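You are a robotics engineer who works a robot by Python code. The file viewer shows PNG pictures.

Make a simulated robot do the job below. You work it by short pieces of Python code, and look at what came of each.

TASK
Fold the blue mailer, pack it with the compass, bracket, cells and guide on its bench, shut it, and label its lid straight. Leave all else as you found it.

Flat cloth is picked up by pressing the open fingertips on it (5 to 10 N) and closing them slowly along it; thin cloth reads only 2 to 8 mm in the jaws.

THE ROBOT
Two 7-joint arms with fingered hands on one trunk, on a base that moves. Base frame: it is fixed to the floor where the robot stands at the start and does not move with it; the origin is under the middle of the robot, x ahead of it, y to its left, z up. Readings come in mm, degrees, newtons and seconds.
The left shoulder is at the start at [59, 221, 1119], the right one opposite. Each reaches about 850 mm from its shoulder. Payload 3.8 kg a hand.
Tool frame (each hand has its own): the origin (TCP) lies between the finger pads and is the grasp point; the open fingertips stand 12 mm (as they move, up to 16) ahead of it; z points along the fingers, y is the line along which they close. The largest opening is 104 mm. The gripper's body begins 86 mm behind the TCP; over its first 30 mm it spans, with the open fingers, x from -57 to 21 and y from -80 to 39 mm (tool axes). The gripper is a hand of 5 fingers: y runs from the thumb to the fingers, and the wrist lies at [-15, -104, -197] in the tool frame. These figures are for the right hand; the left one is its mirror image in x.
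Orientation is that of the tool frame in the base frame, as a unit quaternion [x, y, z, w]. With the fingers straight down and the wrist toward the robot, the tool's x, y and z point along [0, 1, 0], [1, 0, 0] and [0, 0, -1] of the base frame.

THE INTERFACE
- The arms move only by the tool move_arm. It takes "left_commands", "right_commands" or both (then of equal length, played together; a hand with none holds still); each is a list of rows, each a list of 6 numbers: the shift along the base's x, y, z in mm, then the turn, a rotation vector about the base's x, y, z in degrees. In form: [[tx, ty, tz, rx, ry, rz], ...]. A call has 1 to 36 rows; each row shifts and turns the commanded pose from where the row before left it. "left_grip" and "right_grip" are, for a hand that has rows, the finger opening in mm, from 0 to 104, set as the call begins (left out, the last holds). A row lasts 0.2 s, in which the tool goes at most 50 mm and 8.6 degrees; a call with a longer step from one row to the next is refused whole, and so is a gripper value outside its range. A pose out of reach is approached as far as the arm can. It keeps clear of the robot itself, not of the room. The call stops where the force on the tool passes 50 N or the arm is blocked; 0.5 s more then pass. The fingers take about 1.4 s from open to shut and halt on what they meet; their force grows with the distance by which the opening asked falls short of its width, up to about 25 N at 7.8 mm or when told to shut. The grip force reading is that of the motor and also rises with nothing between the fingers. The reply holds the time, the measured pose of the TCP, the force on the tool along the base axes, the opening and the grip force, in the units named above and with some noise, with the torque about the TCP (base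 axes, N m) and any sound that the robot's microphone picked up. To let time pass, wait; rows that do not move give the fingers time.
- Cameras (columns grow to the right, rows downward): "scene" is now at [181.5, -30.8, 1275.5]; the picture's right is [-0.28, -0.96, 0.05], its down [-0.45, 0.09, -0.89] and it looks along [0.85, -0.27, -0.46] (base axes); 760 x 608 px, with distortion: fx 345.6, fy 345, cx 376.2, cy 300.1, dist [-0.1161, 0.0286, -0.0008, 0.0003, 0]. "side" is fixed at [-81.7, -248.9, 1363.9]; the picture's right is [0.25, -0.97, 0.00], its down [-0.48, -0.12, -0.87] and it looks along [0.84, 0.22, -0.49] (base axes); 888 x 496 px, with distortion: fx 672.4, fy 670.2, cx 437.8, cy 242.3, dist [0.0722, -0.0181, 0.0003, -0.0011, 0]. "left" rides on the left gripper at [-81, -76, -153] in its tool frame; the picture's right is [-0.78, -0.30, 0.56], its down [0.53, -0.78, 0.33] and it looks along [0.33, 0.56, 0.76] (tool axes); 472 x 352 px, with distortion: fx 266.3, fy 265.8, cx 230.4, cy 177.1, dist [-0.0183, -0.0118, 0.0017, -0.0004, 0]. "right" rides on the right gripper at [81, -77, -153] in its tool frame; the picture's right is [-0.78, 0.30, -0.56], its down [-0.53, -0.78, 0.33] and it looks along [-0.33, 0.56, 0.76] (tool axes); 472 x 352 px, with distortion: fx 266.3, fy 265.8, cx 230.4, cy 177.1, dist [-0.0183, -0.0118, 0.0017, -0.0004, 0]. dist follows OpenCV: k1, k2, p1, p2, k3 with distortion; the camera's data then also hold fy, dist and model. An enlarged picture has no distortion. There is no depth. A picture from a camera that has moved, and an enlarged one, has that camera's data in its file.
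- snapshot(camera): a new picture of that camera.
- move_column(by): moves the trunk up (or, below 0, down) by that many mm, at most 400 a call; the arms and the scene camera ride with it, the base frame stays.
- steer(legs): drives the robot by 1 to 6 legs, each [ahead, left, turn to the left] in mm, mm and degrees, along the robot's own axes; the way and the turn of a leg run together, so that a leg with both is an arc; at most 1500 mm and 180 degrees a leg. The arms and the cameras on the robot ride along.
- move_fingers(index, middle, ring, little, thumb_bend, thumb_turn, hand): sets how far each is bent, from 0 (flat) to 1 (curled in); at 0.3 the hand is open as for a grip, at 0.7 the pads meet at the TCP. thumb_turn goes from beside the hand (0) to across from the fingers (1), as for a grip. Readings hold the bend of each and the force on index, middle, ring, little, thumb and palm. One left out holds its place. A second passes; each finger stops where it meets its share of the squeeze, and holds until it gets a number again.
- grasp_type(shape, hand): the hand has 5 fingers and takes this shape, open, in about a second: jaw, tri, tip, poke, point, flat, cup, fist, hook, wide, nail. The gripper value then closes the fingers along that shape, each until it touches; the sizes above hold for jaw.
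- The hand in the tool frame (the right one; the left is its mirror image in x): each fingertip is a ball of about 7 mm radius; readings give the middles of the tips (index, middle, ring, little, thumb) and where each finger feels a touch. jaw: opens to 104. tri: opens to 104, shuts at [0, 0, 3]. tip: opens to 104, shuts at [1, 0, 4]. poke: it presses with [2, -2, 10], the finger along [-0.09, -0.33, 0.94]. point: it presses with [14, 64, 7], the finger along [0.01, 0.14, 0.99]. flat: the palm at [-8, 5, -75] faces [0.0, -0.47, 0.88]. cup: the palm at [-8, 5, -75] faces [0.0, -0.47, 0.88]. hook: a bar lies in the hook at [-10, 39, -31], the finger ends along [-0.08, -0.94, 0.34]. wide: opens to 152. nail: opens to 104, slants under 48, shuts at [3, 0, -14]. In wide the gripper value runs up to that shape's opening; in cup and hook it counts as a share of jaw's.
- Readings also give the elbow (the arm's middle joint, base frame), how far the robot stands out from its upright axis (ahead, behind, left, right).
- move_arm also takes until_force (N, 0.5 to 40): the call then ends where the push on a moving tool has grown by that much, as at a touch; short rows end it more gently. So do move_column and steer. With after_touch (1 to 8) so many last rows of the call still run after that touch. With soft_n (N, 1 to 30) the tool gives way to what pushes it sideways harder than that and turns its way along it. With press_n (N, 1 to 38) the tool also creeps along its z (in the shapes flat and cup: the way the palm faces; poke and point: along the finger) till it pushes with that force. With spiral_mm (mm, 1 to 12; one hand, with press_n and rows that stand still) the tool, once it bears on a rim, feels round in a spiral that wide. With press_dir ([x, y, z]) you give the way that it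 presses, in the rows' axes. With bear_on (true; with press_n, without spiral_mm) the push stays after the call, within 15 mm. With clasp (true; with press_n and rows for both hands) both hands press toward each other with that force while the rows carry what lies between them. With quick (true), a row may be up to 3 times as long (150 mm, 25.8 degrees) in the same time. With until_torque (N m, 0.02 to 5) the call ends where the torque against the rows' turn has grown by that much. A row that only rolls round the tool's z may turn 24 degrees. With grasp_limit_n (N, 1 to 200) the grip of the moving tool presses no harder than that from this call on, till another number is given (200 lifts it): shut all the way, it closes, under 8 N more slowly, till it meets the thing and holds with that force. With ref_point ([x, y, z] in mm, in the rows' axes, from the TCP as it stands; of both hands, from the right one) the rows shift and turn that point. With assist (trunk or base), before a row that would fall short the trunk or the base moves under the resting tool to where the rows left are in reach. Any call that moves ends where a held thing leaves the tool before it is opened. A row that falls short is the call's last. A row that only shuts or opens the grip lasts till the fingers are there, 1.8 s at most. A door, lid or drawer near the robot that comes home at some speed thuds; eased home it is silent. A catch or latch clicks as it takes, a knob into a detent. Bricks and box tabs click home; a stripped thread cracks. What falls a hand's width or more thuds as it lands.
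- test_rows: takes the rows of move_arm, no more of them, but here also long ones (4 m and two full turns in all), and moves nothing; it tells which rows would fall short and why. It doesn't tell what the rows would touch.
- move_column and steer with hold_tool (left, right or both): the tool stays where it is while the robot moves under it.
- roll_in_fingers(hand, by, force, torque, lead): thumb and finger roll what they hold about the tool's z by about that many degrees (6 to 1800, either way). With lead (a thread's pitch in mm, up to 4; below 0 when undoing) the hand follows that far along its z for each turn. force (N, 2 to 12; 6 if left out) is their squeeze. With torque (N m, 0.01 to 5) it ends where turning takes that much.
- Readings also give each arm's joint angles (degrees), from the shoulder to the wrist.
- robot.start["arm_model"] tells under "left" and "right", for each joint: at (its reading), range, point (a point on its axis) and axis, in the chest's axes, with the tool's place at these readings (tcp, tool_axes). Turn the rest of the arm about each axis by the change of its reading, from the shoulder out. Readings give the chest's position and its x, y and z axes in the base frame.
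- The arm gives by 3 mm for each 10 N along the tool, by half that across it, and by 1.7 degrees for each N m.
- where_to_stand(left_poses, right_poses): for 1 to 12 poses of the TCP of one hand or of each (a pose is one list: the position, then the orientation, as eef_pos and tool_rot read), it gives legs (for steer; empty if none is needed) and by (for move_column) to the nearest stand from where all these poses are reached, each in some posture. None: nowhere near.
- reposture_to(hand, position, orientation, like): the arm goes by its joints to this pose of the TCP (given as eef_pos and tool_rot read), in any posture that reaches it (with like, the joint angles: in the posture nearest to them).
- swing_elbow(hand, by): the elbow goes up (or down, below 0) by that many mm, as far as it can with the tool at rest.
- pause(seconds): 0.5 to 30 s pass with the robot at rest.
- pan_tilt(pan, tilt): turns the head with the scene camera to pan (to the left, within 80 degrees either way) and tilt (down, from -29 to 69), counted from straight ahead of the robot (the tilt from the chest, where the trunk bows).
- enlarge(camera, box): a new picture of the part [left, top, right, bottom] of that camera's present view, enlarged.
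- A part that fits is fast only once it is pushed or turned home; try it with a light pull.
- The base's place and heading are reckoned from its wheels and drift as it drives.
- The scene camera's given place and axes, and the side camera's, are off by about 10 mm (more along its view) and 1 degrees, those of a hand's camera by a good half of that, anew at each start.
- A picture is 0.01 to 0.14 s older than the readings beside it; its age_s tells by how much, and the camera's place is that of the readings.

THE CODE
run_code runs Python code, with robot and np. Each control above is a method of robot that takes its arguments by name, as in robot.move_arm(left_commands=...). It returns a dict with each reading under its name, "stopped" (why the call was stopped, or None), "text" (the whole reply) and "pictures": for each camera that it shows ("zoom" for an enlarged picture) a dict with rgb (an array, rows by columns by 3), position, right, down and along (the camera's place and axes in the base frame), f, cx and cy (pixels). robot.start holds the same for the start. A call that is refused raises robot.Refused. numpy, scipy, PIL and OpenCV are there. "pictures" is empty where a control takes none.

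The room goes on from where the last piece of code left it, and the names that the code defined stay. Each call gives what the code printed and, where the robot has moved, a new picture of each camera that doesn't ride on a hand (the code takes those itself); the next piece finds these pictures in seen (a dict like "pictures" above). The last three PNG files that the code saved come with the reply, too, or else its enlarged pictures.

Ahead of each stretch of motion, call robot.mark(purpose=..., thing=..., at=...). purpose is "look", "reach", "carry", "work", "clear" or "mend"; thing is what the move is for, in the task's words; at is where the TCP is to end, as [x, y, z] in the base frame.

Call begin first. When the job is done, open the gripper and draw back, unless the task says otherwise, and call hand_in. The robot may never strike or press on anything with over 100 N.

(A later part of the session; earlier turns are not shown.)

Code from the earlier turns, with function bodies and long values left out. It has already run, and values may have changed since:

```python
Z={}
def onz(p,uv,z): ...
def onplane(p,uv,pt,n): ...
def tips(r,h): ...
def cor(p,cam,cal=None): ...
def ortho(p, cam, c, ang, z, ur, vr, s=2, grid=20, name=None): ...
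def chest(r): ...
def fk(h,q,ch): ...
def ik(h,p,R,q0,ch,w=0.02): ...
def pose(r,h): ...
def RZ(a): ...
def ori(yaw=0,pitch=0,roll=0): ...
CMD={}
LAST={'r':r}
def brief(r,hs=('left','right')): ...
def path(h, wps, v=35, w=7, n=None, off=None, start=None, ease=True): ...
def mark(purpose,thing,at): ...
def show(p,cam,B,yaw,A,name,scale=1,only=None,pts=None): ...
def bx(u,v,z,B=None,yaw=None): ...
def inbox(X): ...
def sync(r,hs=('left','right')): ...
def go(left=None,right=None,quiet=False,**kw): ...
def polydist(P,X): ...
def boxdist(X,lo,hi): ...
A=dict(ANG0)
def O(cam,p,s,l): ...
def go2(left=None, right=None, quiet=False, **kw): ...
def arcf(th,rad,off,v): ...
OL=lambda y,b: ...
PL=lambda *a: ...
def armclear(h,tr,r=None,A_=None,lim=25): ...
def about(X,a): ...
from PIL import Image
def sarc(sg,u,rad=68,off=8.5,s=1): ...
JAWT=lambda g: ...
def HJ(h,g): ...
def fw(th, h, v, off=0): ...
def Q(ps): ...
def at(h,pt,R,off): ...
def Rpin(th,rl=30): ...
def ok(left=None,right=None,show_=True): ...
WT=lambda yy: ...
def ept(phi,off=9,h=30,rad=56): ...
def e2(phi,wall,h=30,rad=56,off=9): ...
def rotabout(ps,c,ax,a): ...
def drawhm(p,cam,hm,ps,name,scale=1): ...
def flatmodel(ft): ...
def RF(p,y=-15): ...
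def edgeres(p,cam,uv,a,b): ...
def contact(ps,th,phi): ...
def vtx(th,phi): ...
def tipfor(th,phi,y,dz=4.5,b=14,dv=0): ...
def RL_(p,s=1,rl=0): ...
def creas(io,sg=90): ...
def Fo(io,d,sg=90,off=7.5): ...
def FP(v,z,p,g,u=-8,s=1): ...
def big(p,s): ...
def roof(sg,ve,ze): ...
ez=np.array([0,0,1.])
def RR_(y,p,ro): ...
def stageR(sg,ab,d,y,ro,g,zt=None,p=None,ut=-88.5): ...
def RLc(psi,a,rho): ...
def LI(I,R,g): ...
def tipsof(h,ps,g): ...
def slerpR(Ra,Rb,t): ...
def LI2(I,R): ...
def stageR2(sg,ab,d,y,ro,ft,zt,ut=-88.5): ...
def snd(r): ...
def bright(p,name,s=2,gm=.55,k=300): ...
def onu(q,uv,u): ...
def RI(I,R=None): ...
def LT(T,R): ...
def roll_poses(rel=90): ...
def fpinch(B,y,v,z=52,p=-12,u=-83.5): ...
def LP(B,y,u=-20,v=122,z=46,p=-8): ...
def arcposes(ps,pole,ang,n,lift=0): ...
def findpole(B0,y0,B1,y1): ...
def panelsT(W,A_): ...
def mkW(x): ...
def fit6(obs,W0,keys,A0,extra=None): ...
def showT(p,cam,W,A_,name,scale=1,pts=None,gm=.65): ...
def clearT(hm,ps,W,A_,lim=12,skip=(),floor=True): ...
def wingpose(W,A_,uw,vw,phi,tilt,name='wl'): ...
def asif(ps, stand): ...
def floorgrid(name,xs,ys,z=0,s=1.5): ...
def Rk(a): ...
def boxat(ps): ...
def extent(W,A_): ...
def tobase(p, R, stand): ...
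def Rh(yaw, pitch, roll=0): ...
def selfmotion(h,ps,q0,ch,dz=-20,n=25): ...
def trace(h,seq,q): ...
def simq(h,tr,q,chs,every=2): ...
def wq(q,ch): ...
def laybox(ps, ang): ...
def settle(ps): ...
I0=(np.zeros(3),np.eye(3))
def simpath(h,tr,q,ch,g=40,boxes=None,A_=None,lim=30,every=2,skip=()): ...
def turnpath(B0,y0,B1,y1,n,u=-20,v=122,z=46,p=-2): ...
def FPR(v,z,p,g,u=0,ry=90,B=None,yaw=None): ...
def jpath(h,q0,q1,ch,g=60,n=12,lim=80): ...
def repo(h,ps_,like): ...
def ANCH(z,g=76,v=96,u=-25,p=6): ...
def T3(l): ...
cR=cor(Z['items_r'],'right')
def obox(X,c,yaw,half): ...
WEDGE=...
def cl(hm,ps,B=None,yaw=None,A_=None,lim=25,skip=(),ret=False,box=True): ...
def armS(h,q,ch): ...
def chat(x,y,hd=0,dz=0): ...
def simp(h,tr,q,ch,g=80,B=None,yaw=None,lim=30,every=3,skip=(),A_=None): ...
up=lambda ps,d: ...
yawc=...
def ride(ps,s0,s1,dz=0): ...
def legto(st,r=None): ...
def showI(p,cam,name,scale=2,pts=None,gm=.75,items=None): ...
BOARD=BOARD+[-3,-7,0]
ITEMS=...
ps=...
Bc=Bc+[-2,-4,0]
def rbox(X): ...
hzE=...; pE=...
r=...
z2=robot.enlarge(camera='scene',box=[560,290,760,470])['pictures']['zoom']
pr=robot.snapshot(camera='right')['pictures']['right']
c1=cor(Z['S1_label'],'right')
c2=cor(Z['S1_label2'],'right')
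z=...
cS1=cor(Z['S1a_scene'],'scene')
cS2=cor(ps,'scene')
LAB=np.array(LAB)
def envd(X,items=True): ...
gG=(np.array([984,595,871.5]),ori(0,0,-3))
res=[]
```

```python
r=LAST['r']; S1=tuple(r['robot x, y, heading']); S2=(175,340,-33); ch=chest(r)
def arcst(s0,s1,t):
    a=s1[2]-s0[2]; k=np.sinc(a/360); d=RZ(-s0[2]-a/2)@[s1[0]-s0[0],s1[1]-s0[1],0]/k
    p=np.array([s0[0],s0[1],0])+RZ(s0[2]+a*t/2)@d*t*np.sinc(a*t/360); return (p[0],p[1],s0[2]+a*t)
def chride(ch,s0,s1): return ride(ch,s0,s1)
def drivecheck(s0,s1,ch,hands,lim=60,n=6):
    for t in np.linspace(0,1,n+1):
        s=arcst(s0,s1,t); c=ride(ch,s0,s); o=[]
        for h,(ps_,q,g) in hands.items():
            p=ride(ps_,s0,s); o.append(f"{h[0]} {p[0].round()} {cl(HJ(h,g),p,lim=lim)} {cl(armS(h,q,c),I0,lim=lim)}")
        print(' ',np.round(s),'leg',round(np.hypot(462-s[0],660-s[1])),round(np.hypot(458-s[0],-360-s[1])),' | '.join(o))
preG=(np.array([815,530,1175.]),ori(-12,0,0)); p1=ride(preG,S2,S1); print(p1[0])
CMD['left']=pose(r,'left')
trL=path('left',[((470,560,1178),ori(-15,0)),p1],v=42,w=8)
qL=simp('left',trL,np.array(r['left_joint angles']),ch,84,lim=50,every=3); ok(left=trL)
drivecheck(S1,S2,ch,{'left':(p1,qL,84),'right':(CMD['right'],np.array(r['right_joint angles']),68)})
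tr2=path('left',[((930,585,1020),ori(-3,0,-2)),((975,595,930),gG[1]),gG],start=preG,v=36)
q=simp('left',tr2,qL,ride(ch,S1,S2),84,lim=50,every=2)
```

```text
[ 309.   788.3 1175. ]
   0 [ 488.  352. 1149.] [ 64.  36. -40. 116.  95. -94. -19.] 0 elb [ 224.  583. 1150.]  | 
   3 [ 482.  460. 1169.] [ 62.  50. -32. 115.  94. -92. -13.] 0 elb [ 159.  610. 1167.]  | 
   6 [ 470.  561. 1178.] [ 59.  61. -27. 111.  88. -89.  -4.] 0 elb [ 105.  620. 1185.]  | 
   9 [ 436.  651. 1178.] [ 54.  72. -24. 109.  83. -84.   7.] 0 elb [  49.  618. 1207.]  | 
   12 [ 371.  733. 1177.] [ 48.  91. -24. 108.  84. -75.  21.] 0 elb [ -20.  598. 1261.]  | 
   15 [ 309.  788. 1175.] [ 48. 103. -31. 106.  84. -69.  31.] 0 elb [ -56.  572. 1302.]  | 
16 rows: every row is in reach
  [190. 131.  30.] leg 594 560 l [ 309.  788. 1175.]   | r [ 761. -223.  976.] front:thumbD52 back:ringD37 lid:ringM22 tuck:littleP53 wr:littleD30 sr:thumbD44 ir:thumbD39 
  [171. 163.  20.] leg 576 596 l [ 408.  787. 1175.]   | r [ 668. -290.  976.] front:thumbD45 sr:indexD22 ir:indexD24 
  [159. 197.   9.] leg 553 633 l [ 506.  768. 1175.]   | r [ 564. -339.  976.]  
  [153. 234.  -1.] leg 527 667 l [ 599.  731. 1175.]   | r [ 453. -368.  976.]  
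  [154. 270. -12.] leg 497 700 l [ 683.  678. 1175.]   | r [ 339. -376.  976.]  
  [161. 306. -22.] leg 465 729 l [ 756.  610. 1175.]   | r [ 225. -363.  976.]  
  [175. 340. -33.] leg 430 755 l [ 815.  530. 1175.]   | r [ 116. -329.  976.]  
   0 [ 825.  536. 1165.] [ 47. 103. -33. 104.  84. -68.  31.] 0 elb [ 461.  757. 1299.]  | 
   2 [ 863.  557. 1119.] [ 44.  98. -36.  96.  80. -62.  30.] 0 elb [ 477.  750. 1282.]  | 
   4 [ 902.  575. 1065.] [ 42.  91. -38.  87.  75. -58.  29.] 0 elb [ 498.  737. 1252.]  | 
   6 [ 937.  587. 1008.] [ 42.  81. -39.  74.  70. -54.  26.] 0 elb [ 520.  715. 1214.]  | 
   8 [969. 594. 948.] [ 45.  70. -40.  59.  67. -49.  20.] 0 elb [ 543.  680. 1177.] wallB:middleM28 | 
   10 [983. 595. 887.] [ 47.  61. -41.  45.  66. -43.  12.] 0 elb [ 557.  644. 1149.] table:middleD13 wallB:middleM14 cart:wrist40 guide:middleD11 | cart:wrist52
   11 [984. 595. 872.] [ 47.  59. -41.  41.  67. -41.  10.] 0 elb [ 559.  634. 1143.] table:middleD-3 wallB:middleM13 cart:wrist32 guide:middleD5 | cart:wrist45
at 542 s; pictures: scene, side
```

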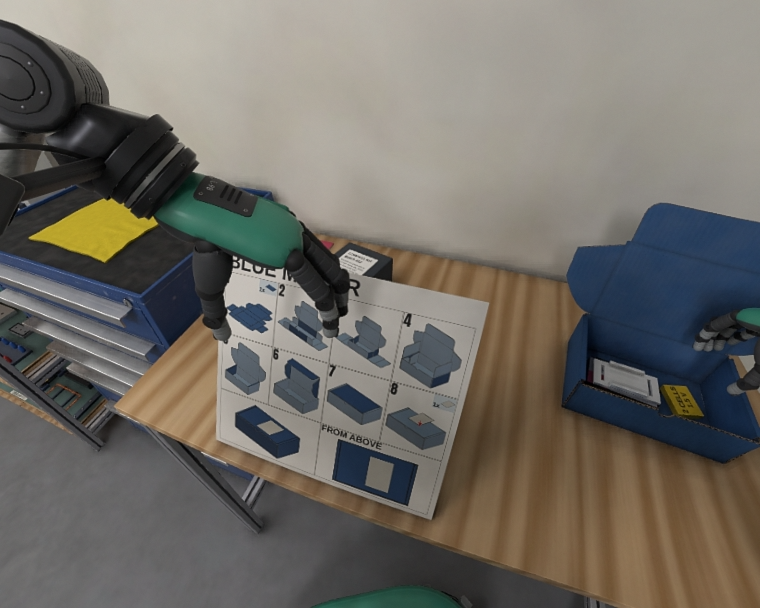

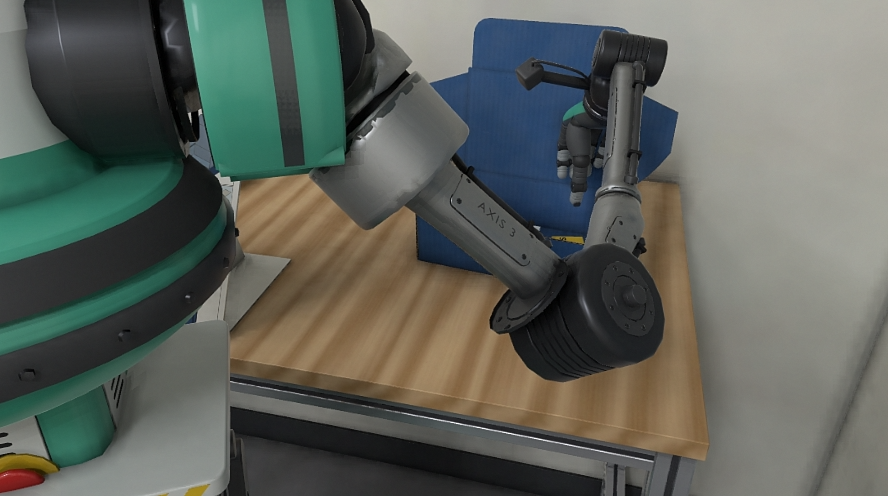

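```python
preG=(np.array([865,400,1172.]),ori(-35,0,0)); p1=ride(preG,S2,S1); print(p1[0])
trL=path('left',[((490,540,1180),ori(-15,0)),p1],v=40,w=8)
qL=simp('left',trL,np.array(r['left_joint angles']),ch,84,lim=50,every=3); ok(left=trL)
drivecheck(S1,S2,ch,{'left':(p1,qL,84)},lim=80)
tr2=path('left',[((925,545,1080),ori(-12,0,-2)),((975,593,945),gG[1]),gG],start=preG,v=36)
q=simp('left',tr2,qL,ride(ch,S1,S2),84,lim=50,every=2)
```

```text
[ 447.6  774.3 1172. ]
   0 [ 489.  347. 1149.] [ 65.  35. -41. 116.  95. -93. -19.] 0 elb [ 227.  582. 1150.]  | 
   3 [ 490.  433. 1170.] [ 64.  46. -34. 116.  92. -92.  -9.] 0 elb [ 176.  606. 1166.]  | 
   6 [ 490.  536. 1180.] [ 63.  56. -30. 111.  86. -90.  -1.] 0 elb [ 132.  618. 1181.]  | 
   9 [ 477.  650. 1179.] [ 62.  62. -29. 102.  78. -88.   5.] 0 elb [  99.  621. 1194.]  | 
   12 [ 452.  757. 1174.] [ 63.  65. -30.  90.  70. -86.   8.] 0 elb [  88.  622. 1203.]  | 
   13 [ 448.  774. 1172.] [ 63.  65. -30.  88.  69. -85.   9.] 0 elb [  88.  623. 1203.]  | 
14 rows: every row is in reach
  [190. 131.  30.] leg 594 560 l [ 448.  774. 1172.]  
  [171. 163.  20.] leg 576 596 l [ 542.  748. 1172.]  
  [159. 197.   9.] leg 553 633 l [ 630.  705. 1172.]  
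  [153. 234.  -1.] leg 527 667 l [ 709.  646. 1172.]  
  [154. 270. -12.] leg 497 700 l [ 776.  574. 1172.]  
  [161. 306. -22.] leg 465 729 l [ 829.  491. 1172.]  
  [175. 340. -33.] leg 430 755 l [ 865.  400. 1172.]  
   0 [ 870.  415. 1168.] [ 62.  67. -29.  88.  69. -84.   9.] 0 elb [ 563.  661. 1204.]  | 
   2 [ 889.  472. 1143.] [ 55.  74. -28.  86.  71. -78.  12.] 0 elb [ 543.  690. 1211.]  | 
   4 [ 913.  526. 1103.] [ 48.  79. -29.  82.  72. -69.  15.] 0 elb [ 529.  707. 1217.]  | 
   6 [ 940.  563. 1049.] [ 44.  77. -31.  74.  69. -62.  18.] 0 elb [ 529.  704. 1205.]  | 
   8 [964. 587. 986.] [ 43.  71. -33.  64.  64. -56.  20.] 0 elb [ 539.  686. 1181.] wallB:middleM33 | 
   10 [979. 594. 918.] [ 44.  63. -34.  51.  63. -48.  15.] 0 elb [ 550.  657. 1154.] table:middleD43 wallB:middleM18 guide:middleD38 | cart:elbow65
   12 [984. 595. 872.] [ 45.  57. -35.  41.  63. -43.   9.] 0 elb [ 558.  632. 1137.] table:middleD-3 wallB:middleM13 cart:wrist32 guide:middleD5 | cart:wrist45
at 542 s; pictures: scene, side
```

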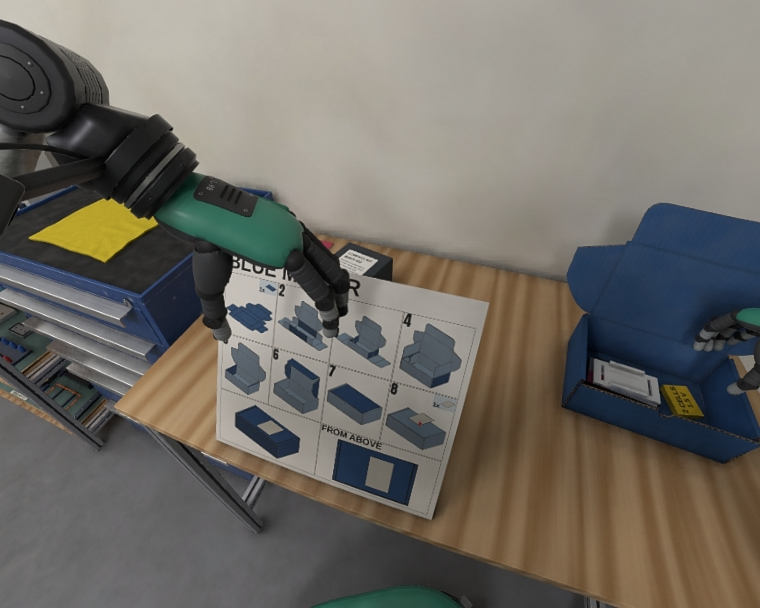

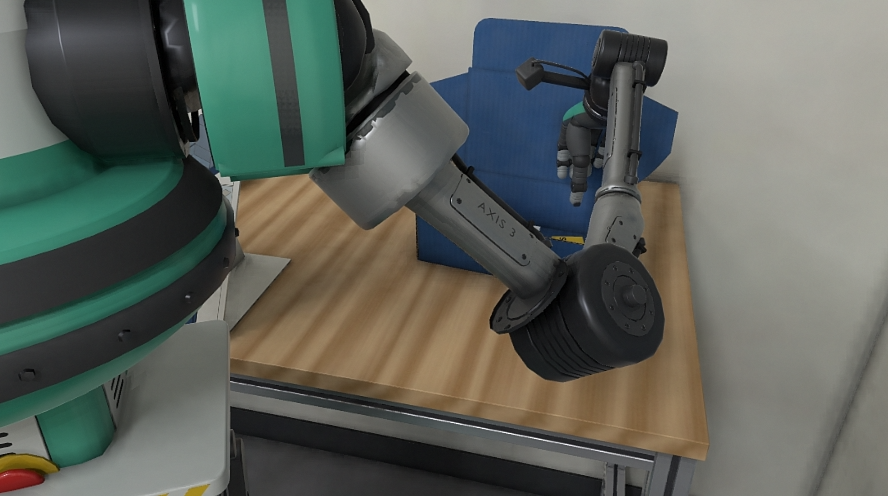

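```python
ct=onplane(cR,np.array((265,175))/2.2,[0,712,0],[0,1,0]) if True else None; print('cart top',ct)
trR=path('right',[((735,-160,1020),ori(25,0,0)),((705,20,1055),ori(48,0,0))],v=30,w=8)
qR=simp('right',trR,np.array(r['right_joint angles']),ch,68,lim=40,every=3)
drivecheck(S1,S2,ch,{'right':(trR[-1],qR,68)},lim=60,n=4)
if ok(left=trL,right=trR) and np.ravel(ct)[2]<1080 and qR[1]<70:
    mark('reach','guide',gG[0])
    r=go(left=trL,right=trR); print(r['left_joint angles'],r['right_joint angles'])
    if r['left_elbow'][2]>1170 and r['left_joint angles'][1]<85:
        r=robot.steer(legs=[legto(S2)]); sync(r); brief(r); print(r['robot x, y, heading']); snd(r)
        pl=robot.snapshot(camera='left')['pictures']['left']; showI(pl,'left','c.png',items={'guide':ITEMS['guide']},pts=LAB)
```

```text
cart top [1049.5  712.   981.9]
   0 [ 756. -215.  984.] [-23.  38.  57. 111.  58. -81. -10.] 0 elb [ 360. -261. 1047.] lid:ringM28 | 
   3 [ 732. -150. 1023.] [-23.  40.  55. 121.  62. -87.  -8.] 0 elb [ 367. -267. 1055.]  | 
   6 [ 715.  -71. 1045.] [-20.  45.  48. 128.  66. -88.  -5.] 0 elb [ 393. -270. 1066.]  | 
   9 [ 706.    7. 1055.] [-13.  54.  34. 130.  68. -85.   1.] 0 elb [ 434. -272. 1088.]  | 
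   10 [ 705.   20. 1055.] [-11.  55.  32. 130.  69. -84.   2.] 0 elb [ 442. -271. 1093.]  | 
  [190. 131.  30.] leg 594 560 r [ 705.   20. 1055.]  
  [164. 180.  14.] leg 565 615 r [ 630.  -67. 1055.]  
  [153. 234.  -1.] leg 527 667 r [ 533. -131. 1055.]  
  [157. 288. -17.] leg 481 715 r [ 423. -166. 1055.]  
  [175. 340. -33.] leg 430 755 r [ 308. -170. 1055.]  
14 rows: every row is in reach
left off by [0.3 3.7 0.5]
t 545.8 stopped: None
  left [447.9, 778.0, 1172.5] F [-0.1, -1.5, 0.7] M [-0.01, 0.02, 0.01] gap 84.4 gf 0.1 ff [0.0, 0.1, 0.0, 0.0, 0.1, 0.0] elb [  96.  620. 1202.]
  right [704.9, 21.1, 1053.2] F [0.1, -0.1, -0.7] M [0.01, 0.0, 0.0] gap 68.3 gf 0.2 ff [0.1, 0.0, 0.0, 0.1, 0.0, 0.0] elb [ 443. -270. 1094.]
  extra {"left joints allow a turn about the tool's z of": [80.0, -140.0], "right joints allow a turn about the tool's z of": [80.0, -190.0]}
[63.5, 63.9, -28.6, 86.8, 67.6, -86.4, 7.3] [-11.3, 55.8, 31.4, 129.6, 69.2, -83.8, 2.6]
t 549.3 stopped: None
  left [871.3, 417.2, 1172.1] F [0.4, -0.5, 0.4] M [-0.03, 0.0, -0.01] gap 84.4 gf 0.0 ff [0.0, 0.0, 0.1, 0.0, 0.1, 0.0] elb [ 572.  660. 1203.]
  right [319.6, -159.1, 1054.2] F [-0.9, 0.3, 0.9] M [0.01, -0.01, -0.01] gap 68.3 gf 0.1 ff [0.0, 0.0, 0.0, 0.0, 0.1, 0.1] elb [ -62.  -64. 1093.]
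[179.5, 343.0, -32.0]
SOUND: []
at 549 s; pictures: scene, side, c.png
```

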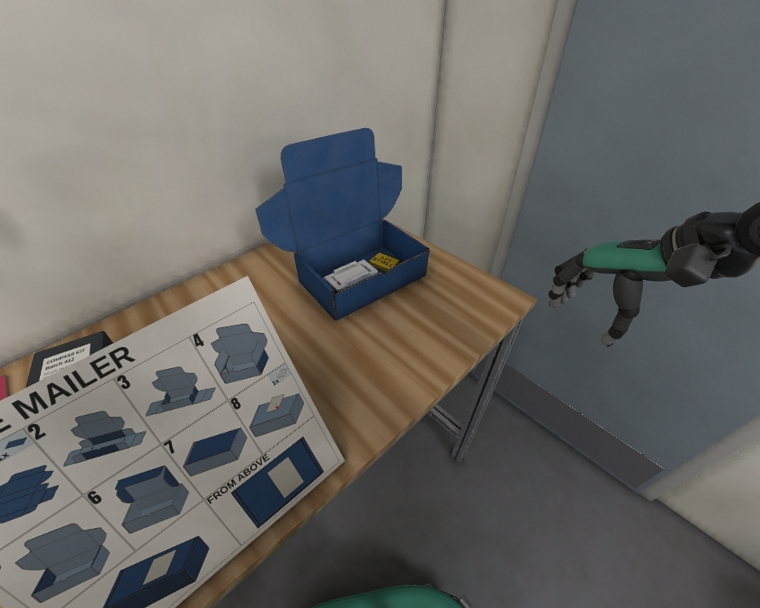

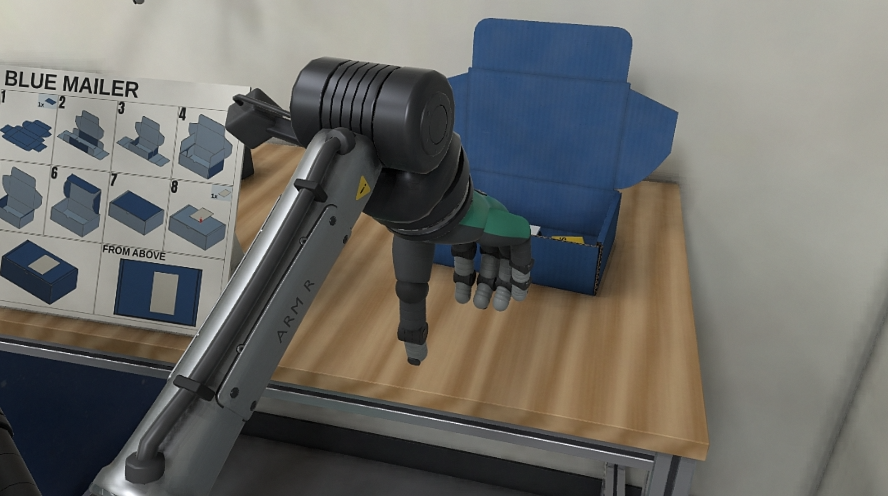

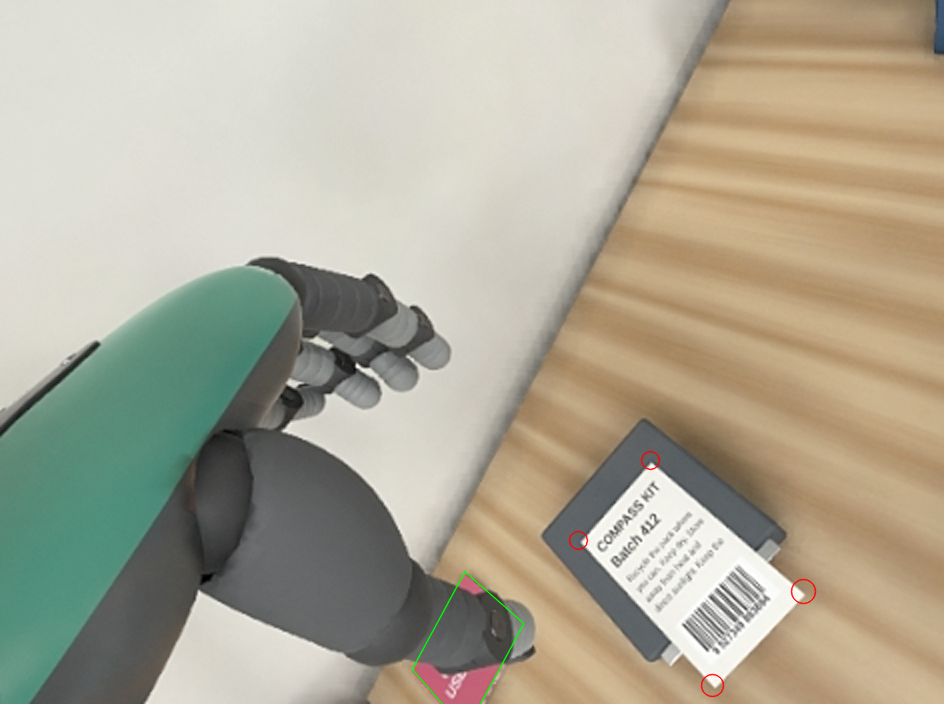

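```python
Z['S2_label']=robot.enlarge(camera='left',box=[255,195,425,352])['pictures']['zoom']
tr2=path('left',[((922,540,1080),ori(-12,0,-2)),((968,590,960),gG[1]),((976,594,920),gG[1])],v=36)
q=simp('left',tr2,np.array(r['left_joint angles']),chest(r),84,lim=50,every=2)
if ok(left=tr2+path('left',[gG],start=tr2[-1],v=12)):
    r=go(left=tr2); print(r['left_joint angles']); print(tips(r,'left').round(1))
    pl=robot.snapshot(camera='left')['pictures']['left']; showI(pl,'left','c.png',items={'guide':ITEMS['guide']},pts=tips(r,'left'))
    Image.fromarray(ortho(pl,'left',(0,0),0,866,(920,1080),(520,720),s=4,grid=10)).save('a.png')
```

```text
0 [ 876.  431. 1166.] [ 62.  66. -28.  87.  68. -85.   8.] 0 elb [ 565.  668. 1201.]  | 
   2 [ 895.  486. 1134.] [ 53.  73. -27.  86.  69. -78.  13.] 0 elb [ 545.  698. 1205.]  | 
   4 [ 919.  535. 1087.] [ 46.  77. -27.  82.  68. -69.  18.] 0 elb [ 531.  714. 1207.]  | 
   6 [ 944.  568. 1030.] [ 42.  75. -29.  74.  64. -62.  22.] 0 elb [ 533.  709. 1193.]  | 
   8 [967. 589. 965.] [ 41.  68. -31.  63.  60. -55.  22.] 0 elb [ 542.  690. 1168.] wallB:middleM31 | 
   10 [976. 594. 920.] [ 42.  63. -32.  55.  60. -50.  18.] 0 elb [ 548.  671. 1150.] table:middleD46 wallB:middleM21 guide:middleD40 | cart:elbow56
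17 rows: every row is in reach
t 551.9 stopped: None
  left [974.8, 593.5, 921.4] F [-0.3, 0.6, -0.1] M [-0.03, 0.03, 0.0] gap 84.4 gf 0.2 ff [0.0, 0.0, 0.1, 0.0, 0.0, 0.0] elb [ 545.  670. 1146.]
  right [319.7, -159.6, 1054.0] F [0.4, 0.4, -0.3] M [-0.02, 0.02, 0.02] gap 68.3 gf 0.1 ff [0.0, 0.1, 0.0, 0.0, 0.1, 0.0] elb [ -62.  -64. 1093.]
  extra {"left joints allow a turn about the tool's z of": [30.0, -70.0]}
[40.6, 62.3, -29.0, 55.1, 58.3, -50.7, 16.9]
[[1023.7  587.3  918.9]
 [1023.9  604.   916.5]
 [1024.9  621.4  918.8]
 [1024.8  636.9  933.4]
 [ 924.9  593.6  917.9]]
at 552 s; pictures: scene, side, c.png, a.png
```

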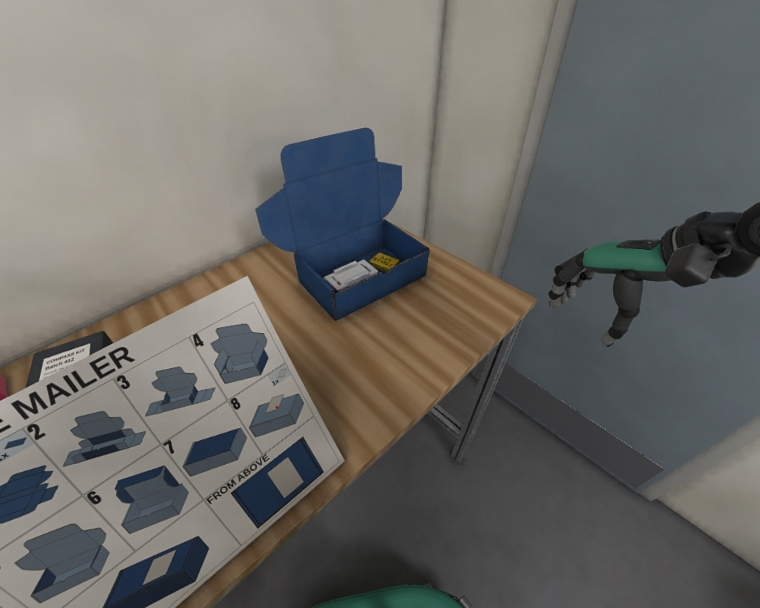

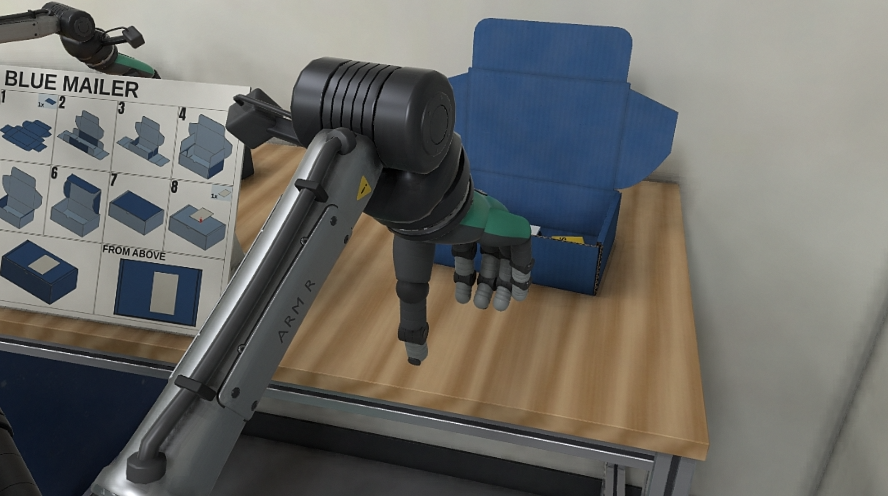

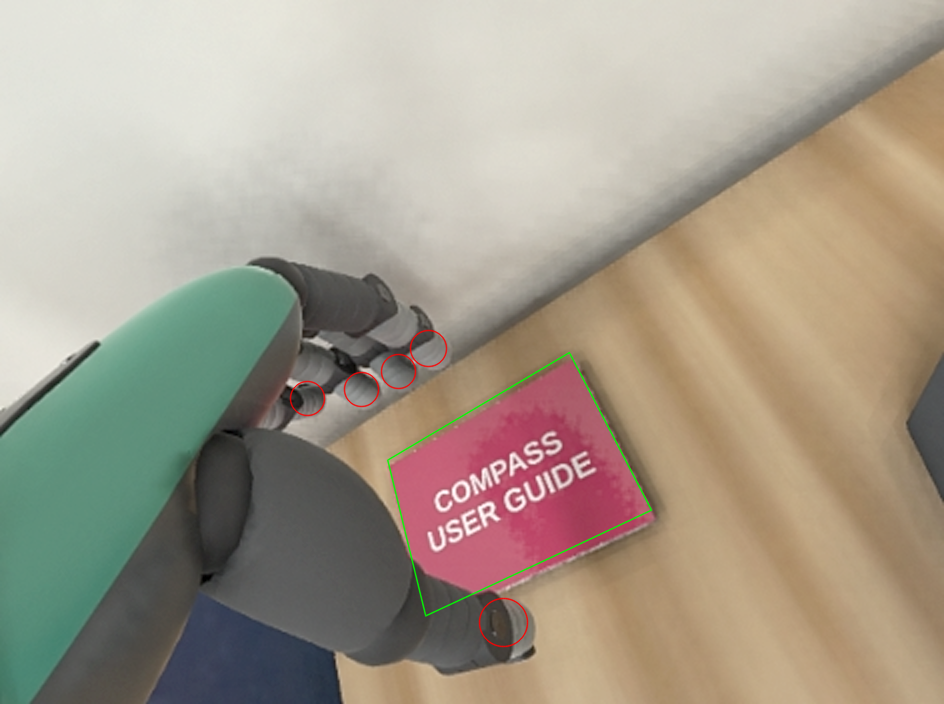

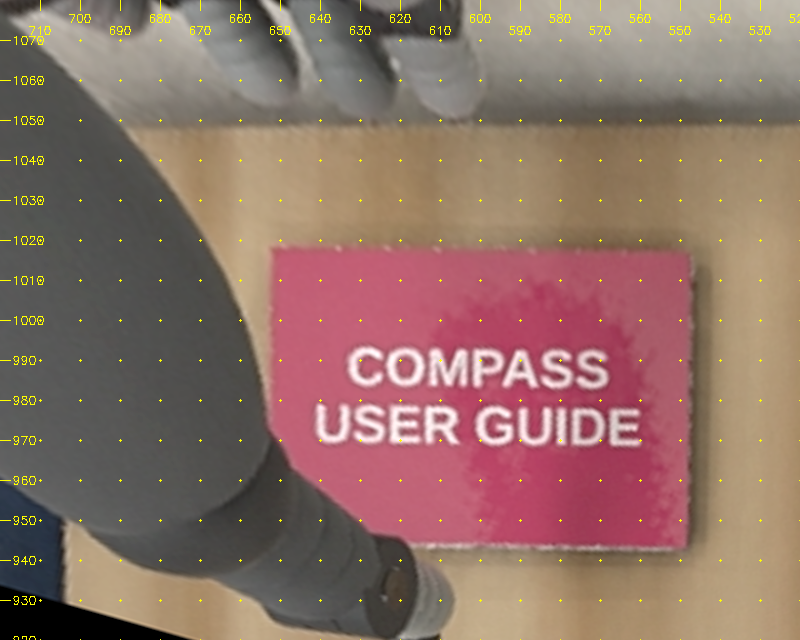

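```python
ITEMS['guide']=((980.5,600,863.2),-.7,(37,52.5,2.8))
gG=(np.array([980.8,596.5,871.5]),ori(-.7,0,-1))
r=go(left=path('left',[up(gG,14)],v=14),quiet=True); p=pose(r,'left')[0]; print(p)
tgt=(gG[0]+[*(gG[0]-p)[:2]*0.5,-4],gG[1]) if np.linalg.norm((gG[0]-p)[:2])<2.5 else up(gG,-4)
r=go(left=path('left',[tgt],v=4,ease=False),until_force=2.5,quiet=True); print(tips(r,'left').round(1))
pl=robot.snapshot(camera='left')['pictures']['left']; showI(pl,'left','c.png',items={'guide':ITEMS['guide']},pts=tips(r,'left'))
t=tips(r,'left')
if t[1,2]<869 and t[4,2]<871:
    r=robot.move_arm(left_commands=[[0]*6]*4,left_grip=0,grasp_limit_n=10,press_n=3); sync(r); brief(r,('left',)); print(tips(r,'left').round(1))
    pl=robot.snapshot(camera='left')['pictures']['left']; showI(pl,'left','b.png',items={'guide':ITEMS['guide']},pts=tips(r,'left'))
```

```text
[981.3 596.9 884.8]
left off by [0.7 0.  4.8]
t 554.9 stopped: stopped in row 5 (left hand): the force on the tool changed by as much as was asked; the commanded pose now lies on the row's line, as far along as the tool got
  left [981.2, 596.2, 873.0] F [-0.3, -0.9, 2.4] M [0.02, -0.06, 0.0] gap 86.3 gf 0.0 ff [0.0, 1.6, 0.1, 0.0, 0.1, 0.0] elb [ 554.  647. 1128.]
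  right [319.2, -159.6, 1053.9] F [0.3, 0.1, 0.2] M [0.02, -0.03, 0.0] gap 68.3 gf 0.0 ff [0.0, 0.1, 0.1, 0.2, 0.1, 0.0] elb [ -62.  -64. 1093.]
  extra {'left_touch': [None, [13.6, 49.8, 11.8], None, None, None], "left joints allow a turn about the tool's z of": [20.0, -60.0], 'stopped in row 5 (left hand)': "the force on the tool changed by as much as was asked; the commanded pose now lies on the row's line, as far along as the tool got"}
[[1030.   589.9  870. ]
 [1030.5  606.3  869. ]
 [1031.6  623.6  871.9]
 [1031.5  638.6  887. ]
 [ 931.3  596.9  869. ]]
t 557.0 stopped: None
  left [981.1, 596.5, 873.0] F [0.3, 0.3, 2.8] M [0.03, -0.06, 0.01] gap 68.9 gf 4.9 ff [1.5, 1.8, 0.9, 0.0, 3.7, 0.1] elb [ 554.  647. 1128.]
  extra {'left_mean force': [-0.26, -0.2, 2.55], 'left_touch': [[-6.0, 36.7, 6.8], [12.4, 37.1, 8.4], [28.9, 35.8, 7.2], None, [0.6, -38.2, 6.4]], 'right_mean force': [0.0, 0.16, 0.36], "left joints allow a turn about the tool's z of": [20.0, -60.0]}
[[1022.4  589.8  869. ]
 [1022.7  607.1  869.2]
 [1019.   622.9  873.1]
 [1019.5  639.1  884.5]
 [ 939.2  597.2  869.6]]
at 557 s; pictures: scene, side, c.png, b.png
```

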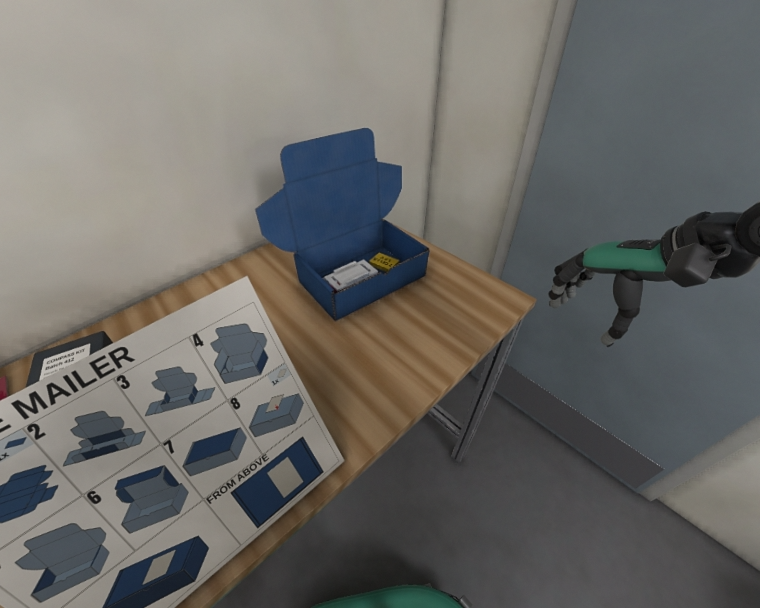

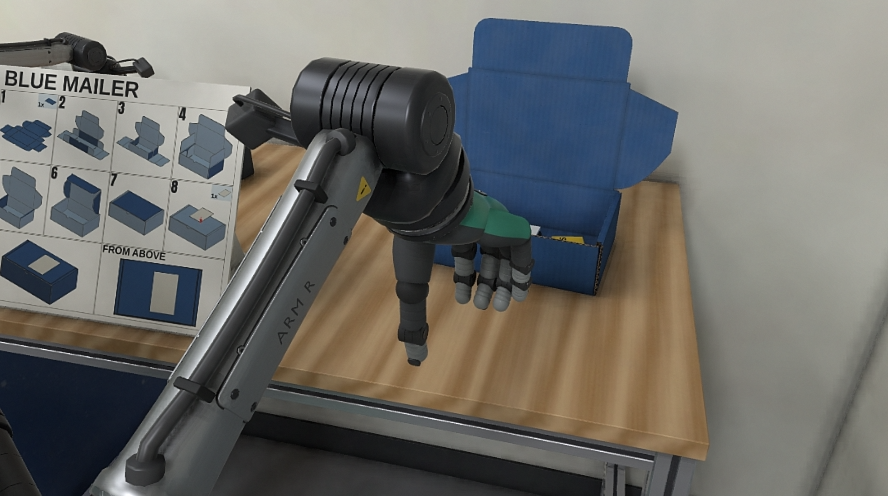

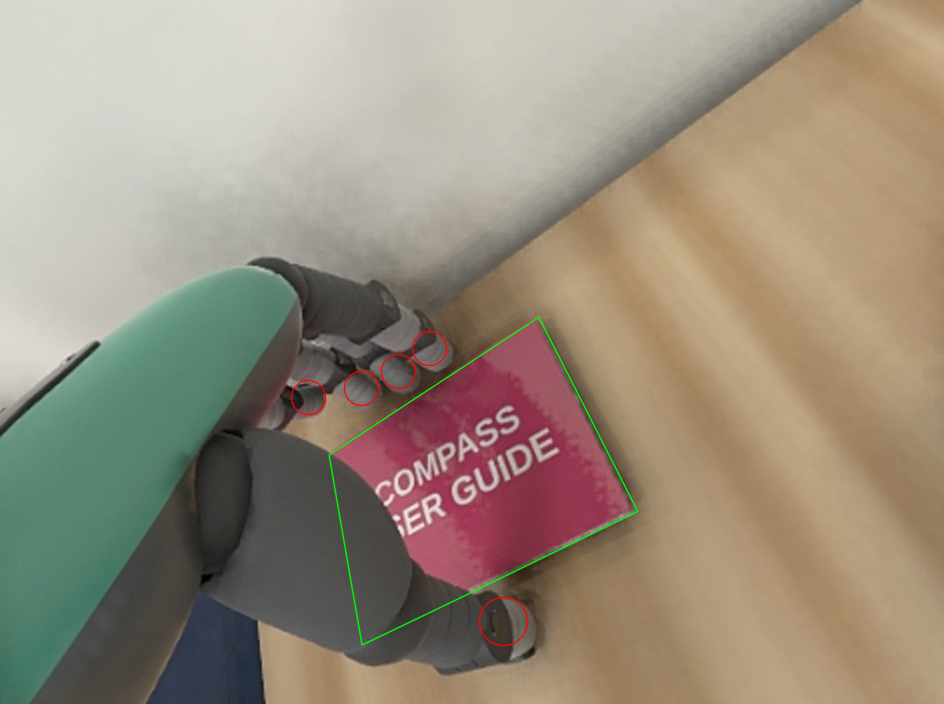

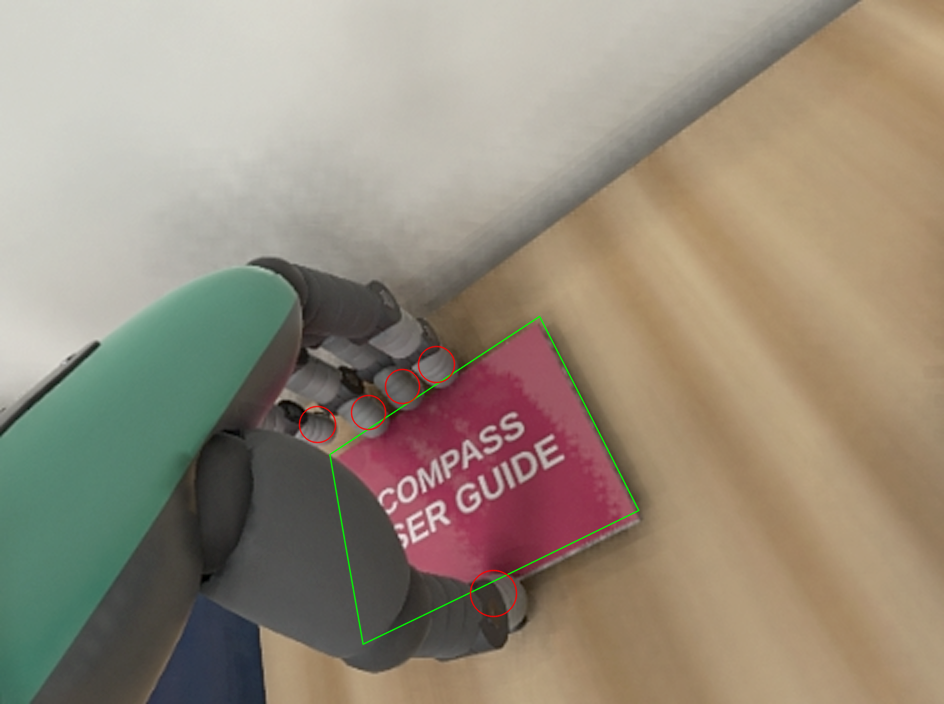

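```python
r=robot.move_arm(left_commands=[[0,0,0,0,-0.8,0]]+[[0]*6]*3,press_n=8); sync(r); brief(r,('left',)); print(tips(r,'left').round(1))
p0=pose(r,'left'); mark('carry','guide',bx(3,30,55))
r=go(left=[up(p0,0),up(p0,4),up(p0,10),up(p0,18)]); print(tips(r,'left').round(1))
pl=robot.snapshot(camera='left')['pictures']['left']; showI(pl,'left','b.png',items={'guide':ITEMS['guide']},pts=tips(r,'left'))
```

```text
t 558.0 stopped: None
  left [980.9, 596.5, 872.7] F [0.5, 0.2, 7.8] M [0.03, 0.15, 0.02] gap 68.5 gf 5.4 ff [1.7, 2.0, 1.5, 0.0, 7.5, 0.0] elb [ 554.  648. 1127.]
  extra {'left_mean force': [0.61, 0.24, 6.93], 'left_touch': [[-6.2, 37.2, 7.0], [11.3, 36.1, 7.4], [27.6, 35.4, 8.0], None, [-2.9, -42.3, 8.8]], 'right_mean force': [0.16, 0.24, -0.32], "left joints allow a turn about the tool's z of": [20.0, -60.0]}
[[1022.3  590.   868.9]
 [1022.5  607.2  869.2]
 [1017.3  624.4  872.9]
 [1019.1  639.3  884.4]
 [ 939.   597.1  869.1]]
left off by [ -1.8   0.2 -10.7]
t 559.4 stopped: stopped in row 4 (left hand): the held thing left the tool; the commanded pose is now the measured one
  left [979.1, 596.7, 880.0] F [0.5, 0.2, -0.3] M [0.01, 0.0, 0.01] gap 46.1 gf 0.0 ff [0.0, 0.0, 0.0, 0.1, 0.0, 0.1] elb [ 550.  654. 1131.]
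  right [318.3, -159.4, 1054.4] F [0.5, 0.2, 0.7] M [-0.02, -0.02, 0.03] gap 68.3 gf 0.0 ff [0.1, 0.0, 0.0, 0.0, 0.0, 0.0] elb [ -62.  -64. 1093.]
  extra {"left joints allow a turn about the tool's z of": [30.0, -60.0], 'stopped in row 4 (left hand)': 'the held thing left the tool; the commanded pose is now the measured one'}
[[1009.3  590.2  876.8]
 [1008.8  608.1  876.4]
 [1007.3  622.7  880.2]
 [1011.8  639.6  891.7]
 [ 949.   596.5  876.4]]
at 560 s; pictures: scene, side, b.png
```

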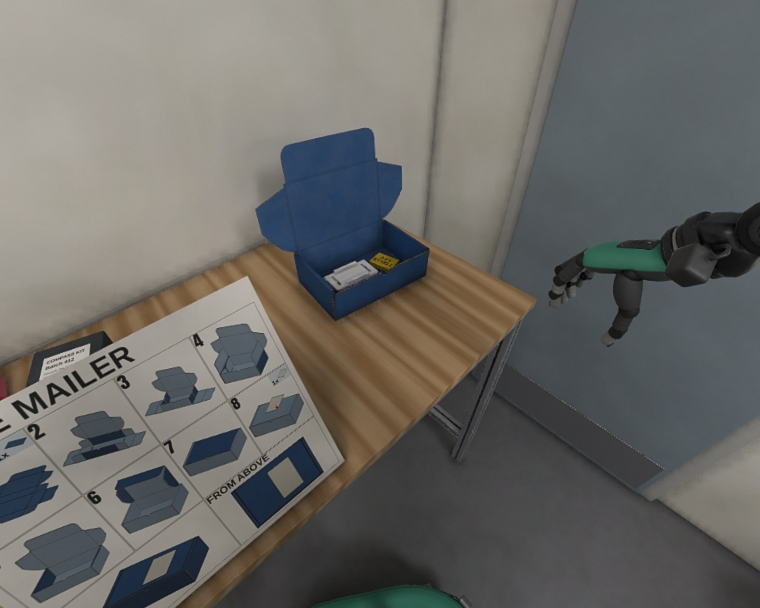

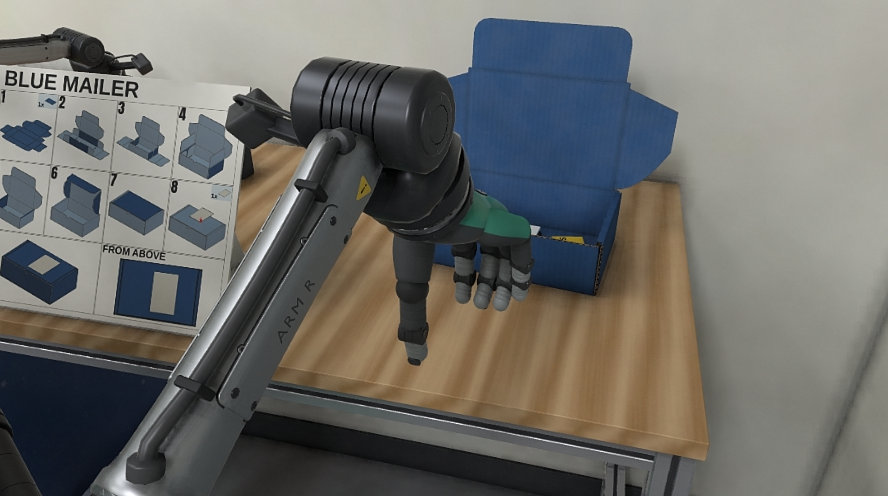

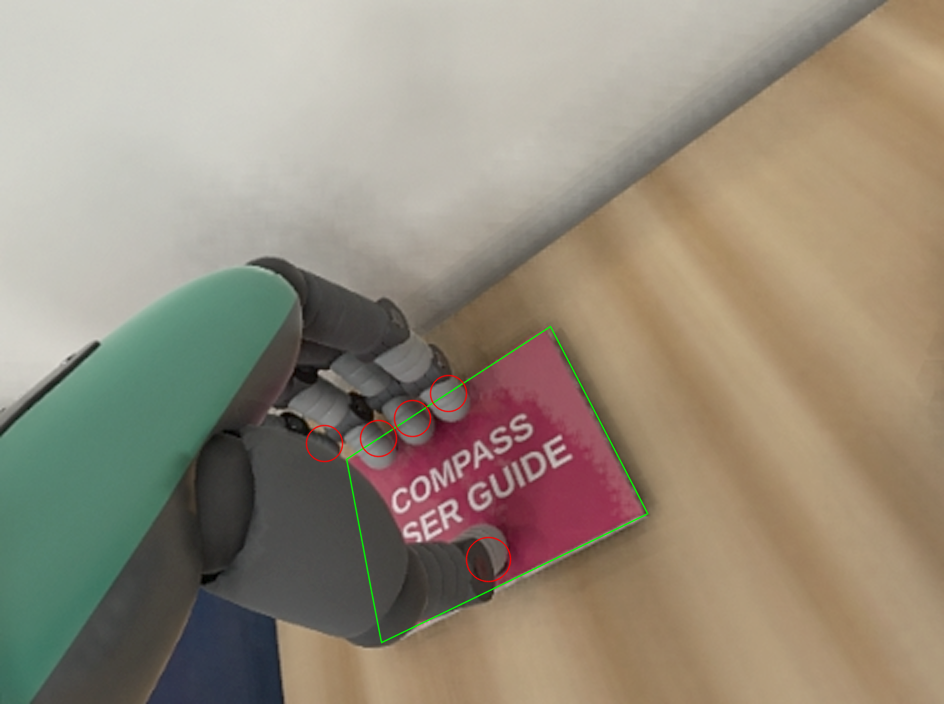

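```python
r=LAST['r']; sync(r); ch=chest(r); q0=np.array(r['left_joint angles']); print(q0,fk('left',q0,ch)[2][1].round())
g2=(np.array([980.5,568,873.]),ori(-.7,0,0))
trD=path('left',[((880,585,873),ori(-5,0,0)),((720,600,873),ori(-45,0,0)),((560,600,873),ori(-85,0,0)),((424,600,873),ori(-90,0,0))],start=g2,v=22,w=5)
q=simp('left',trD,q0,ch,74,lim=40,every=3,skip=('table','guide')); 
print(len(trD)); CM=CMD['left']; ok(left=[g2]+trD)
S2=tuple(r['robot x, y, heading'])
for back in (150,220):
    c=(ch[0]-[back,0,0],ch[1]); print('back',back)
    st=(g2[0]-[back,0,0],g2[1])
    tr=path('left',[((680,592,873),ori(-30,0,0)),((560,600,873),ori(-80,0,0)),((424,600,873),ori(-90,0,0))],start=st,v=22,w=5)
    simp('left',tr,q0,c,74,lim=40,every=4,skip=('table','guide'))
```

```text
[ 40.6  57.9 -29.8  49.2  55.1 -45.7  14.5] [ 318.  515. 1247.]
   0 [971. 570. 873.] [ 40.  57. -31.  54.  51. -47.  21.] 0 elb [ 548.  651. 1125.] wallB:middleP29 | cart:elbow43
   3 [910. 581. 873.] [ 20.  72. -29.  76.  55. -43.  35.] 0 elb [ 511.  718. 1158.]  | 
   6 [846. 589. 873.] [  7.  92. -36.  92.  60. -27.  48.] 0 elb [ 495.  750. 1242.] cart:wrist33 | cart:wrist45
   9 [790. 596. 873.] [ -1. 106. -43. 100.  67.  -7.  41.] 0 elb [ 492.  743. 1309.] cart:wrist9 | cart:wrist17
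   12 [742. 600. 873.] [-11. 117. -46. 105.  62.  12.  41.] 0 elb [ 503.  719. 1351.] cart:wrist-2 | cart:wrist-2
   15 [689. 600. 873.] [-11. 121. -52. 110.  55.  23.  35.] 0 elb [ 500.  711. 1368.] cart:wrist-8 | cart:wrist-11
   18 [641. 600. 873.] [-12. 124. -56. 113.  47.  31.  29.] 0 elb [ 501.  704. 1378.] cart:wrist-14 | cart:wrist-14
   21 [582. 600. 873.] [-12. 126. -60. 118.  40.  35.  20.] 0 elb [ 497.  700. 1388.] cart:wrist-16 | cart:wrist-14
   24 [517. 600. 873.] [ -7. 127. -70. 127.  41.  33.   7.] 0 elb [ 483.  707. 1397.] cart:wrist-16 | cart:wrist-14
   27 [452. 600. 873.] [ -2. 127. -82. 134.  43.  31.  -6.] 0 elb [ 467.  717. 1399.] board:middleM39 cart:wrist-4 | cart:wrist-1
   29 [424. 600. 873.] [  0. 127. -88. 137.  44.  30. -13.] 0 elb [ 459.  724. 1398.] cart:wrist11 | cart:wrist21
30
31 rows: every row is in reach
back 150
   0 [821. 570. 873.] [ 40.  57. -31.  53.  52. -47.  19.] 0 elb [ 398.  651. 1125.]  | 
   4 [738. 584. 873.] [ 14.  79. -29.  78.  73. -34.  16.] 0 elb [ 352.  735. 1184.] board:cam33 cart:wrist28 | cart:wrist39
   8 [663. 594. 873.] [ 13.  98. -48.  91. 120. -17. -28.] 0 elb [ 338.  754. 1267.] cart:wrist2 | cart:wrist6
   12 [624. 597. 873.] [ 28.  99. -64.  90. 148. -27. -72.] 0 elb [ 326.  761. 1272.] cart:wrist-7 | cart:wrist-10
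   16 [582. 600. 873.] [ 31. 101. -69.  91. 154. -39. -94.] 0 elb [ 320.  764. 1277.] cart:wrist-16 | cart:wrist-14
   20 [496. 600. 873.] [  33.  110.  -79.  105.  158.  -38. -109.] 0 elb [ 293.  773. 1313.] cart:wrist-16 | cart:wrist-14
   24 [424. 600. 873.] [  36.  118.  -88.  117.  161.  -33. -118.] 0 elb [ 264.  777. 1340.] cart:wrist11 | cart:wrist21
back 220
   0 [754. 570. 873.] [ 41.  57. -31.  51.  53. -47.  16.] 0 elb [ 331.  647. 1125.]  | board:wrist55
   4 [702. 588. 873.] [ 23.  68. -25.  65.  77. -42.  -7.] 0 elb [ 296.  706. 1144.] board:cam16 cart:wrist18 | cart:wrist28
   8 [655. 595. 873.] [  6.  74. -15.  70. 101. -43. -38.] 0 elb [ 276.  733. 1163.] cart:wrist-1 | cart:wrist-0
   12 [619. 598. 873.] [ -1.  74.  -7.  69. 113. -53. -64.] 0 elb [ 268.  740. 1162.] cart:wrist-10 | cart:wrist-12
   16 [560. 600. 873.] [-21.  74.  11.  76. 117. -62. -80.] 0 elb [ 246.  756. 1169.] cart:wrist-16 | cart:wrist-14
   20 [474. 600. 873.] [-44.  61.  38.  94. 106. -69. -81.] 0 elb [ 173.  779. 1143.] board:middleP37 cart:wrist-12 | cart:wrist-12
   23 [424. 600. 873.] [-52.  52.  45. 104. 103. -71. -80.] 0 elb [ 127.  786. 1136.] cart:wrist11 | cart:wrist21
at 561 s; pictures: scene, side
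```

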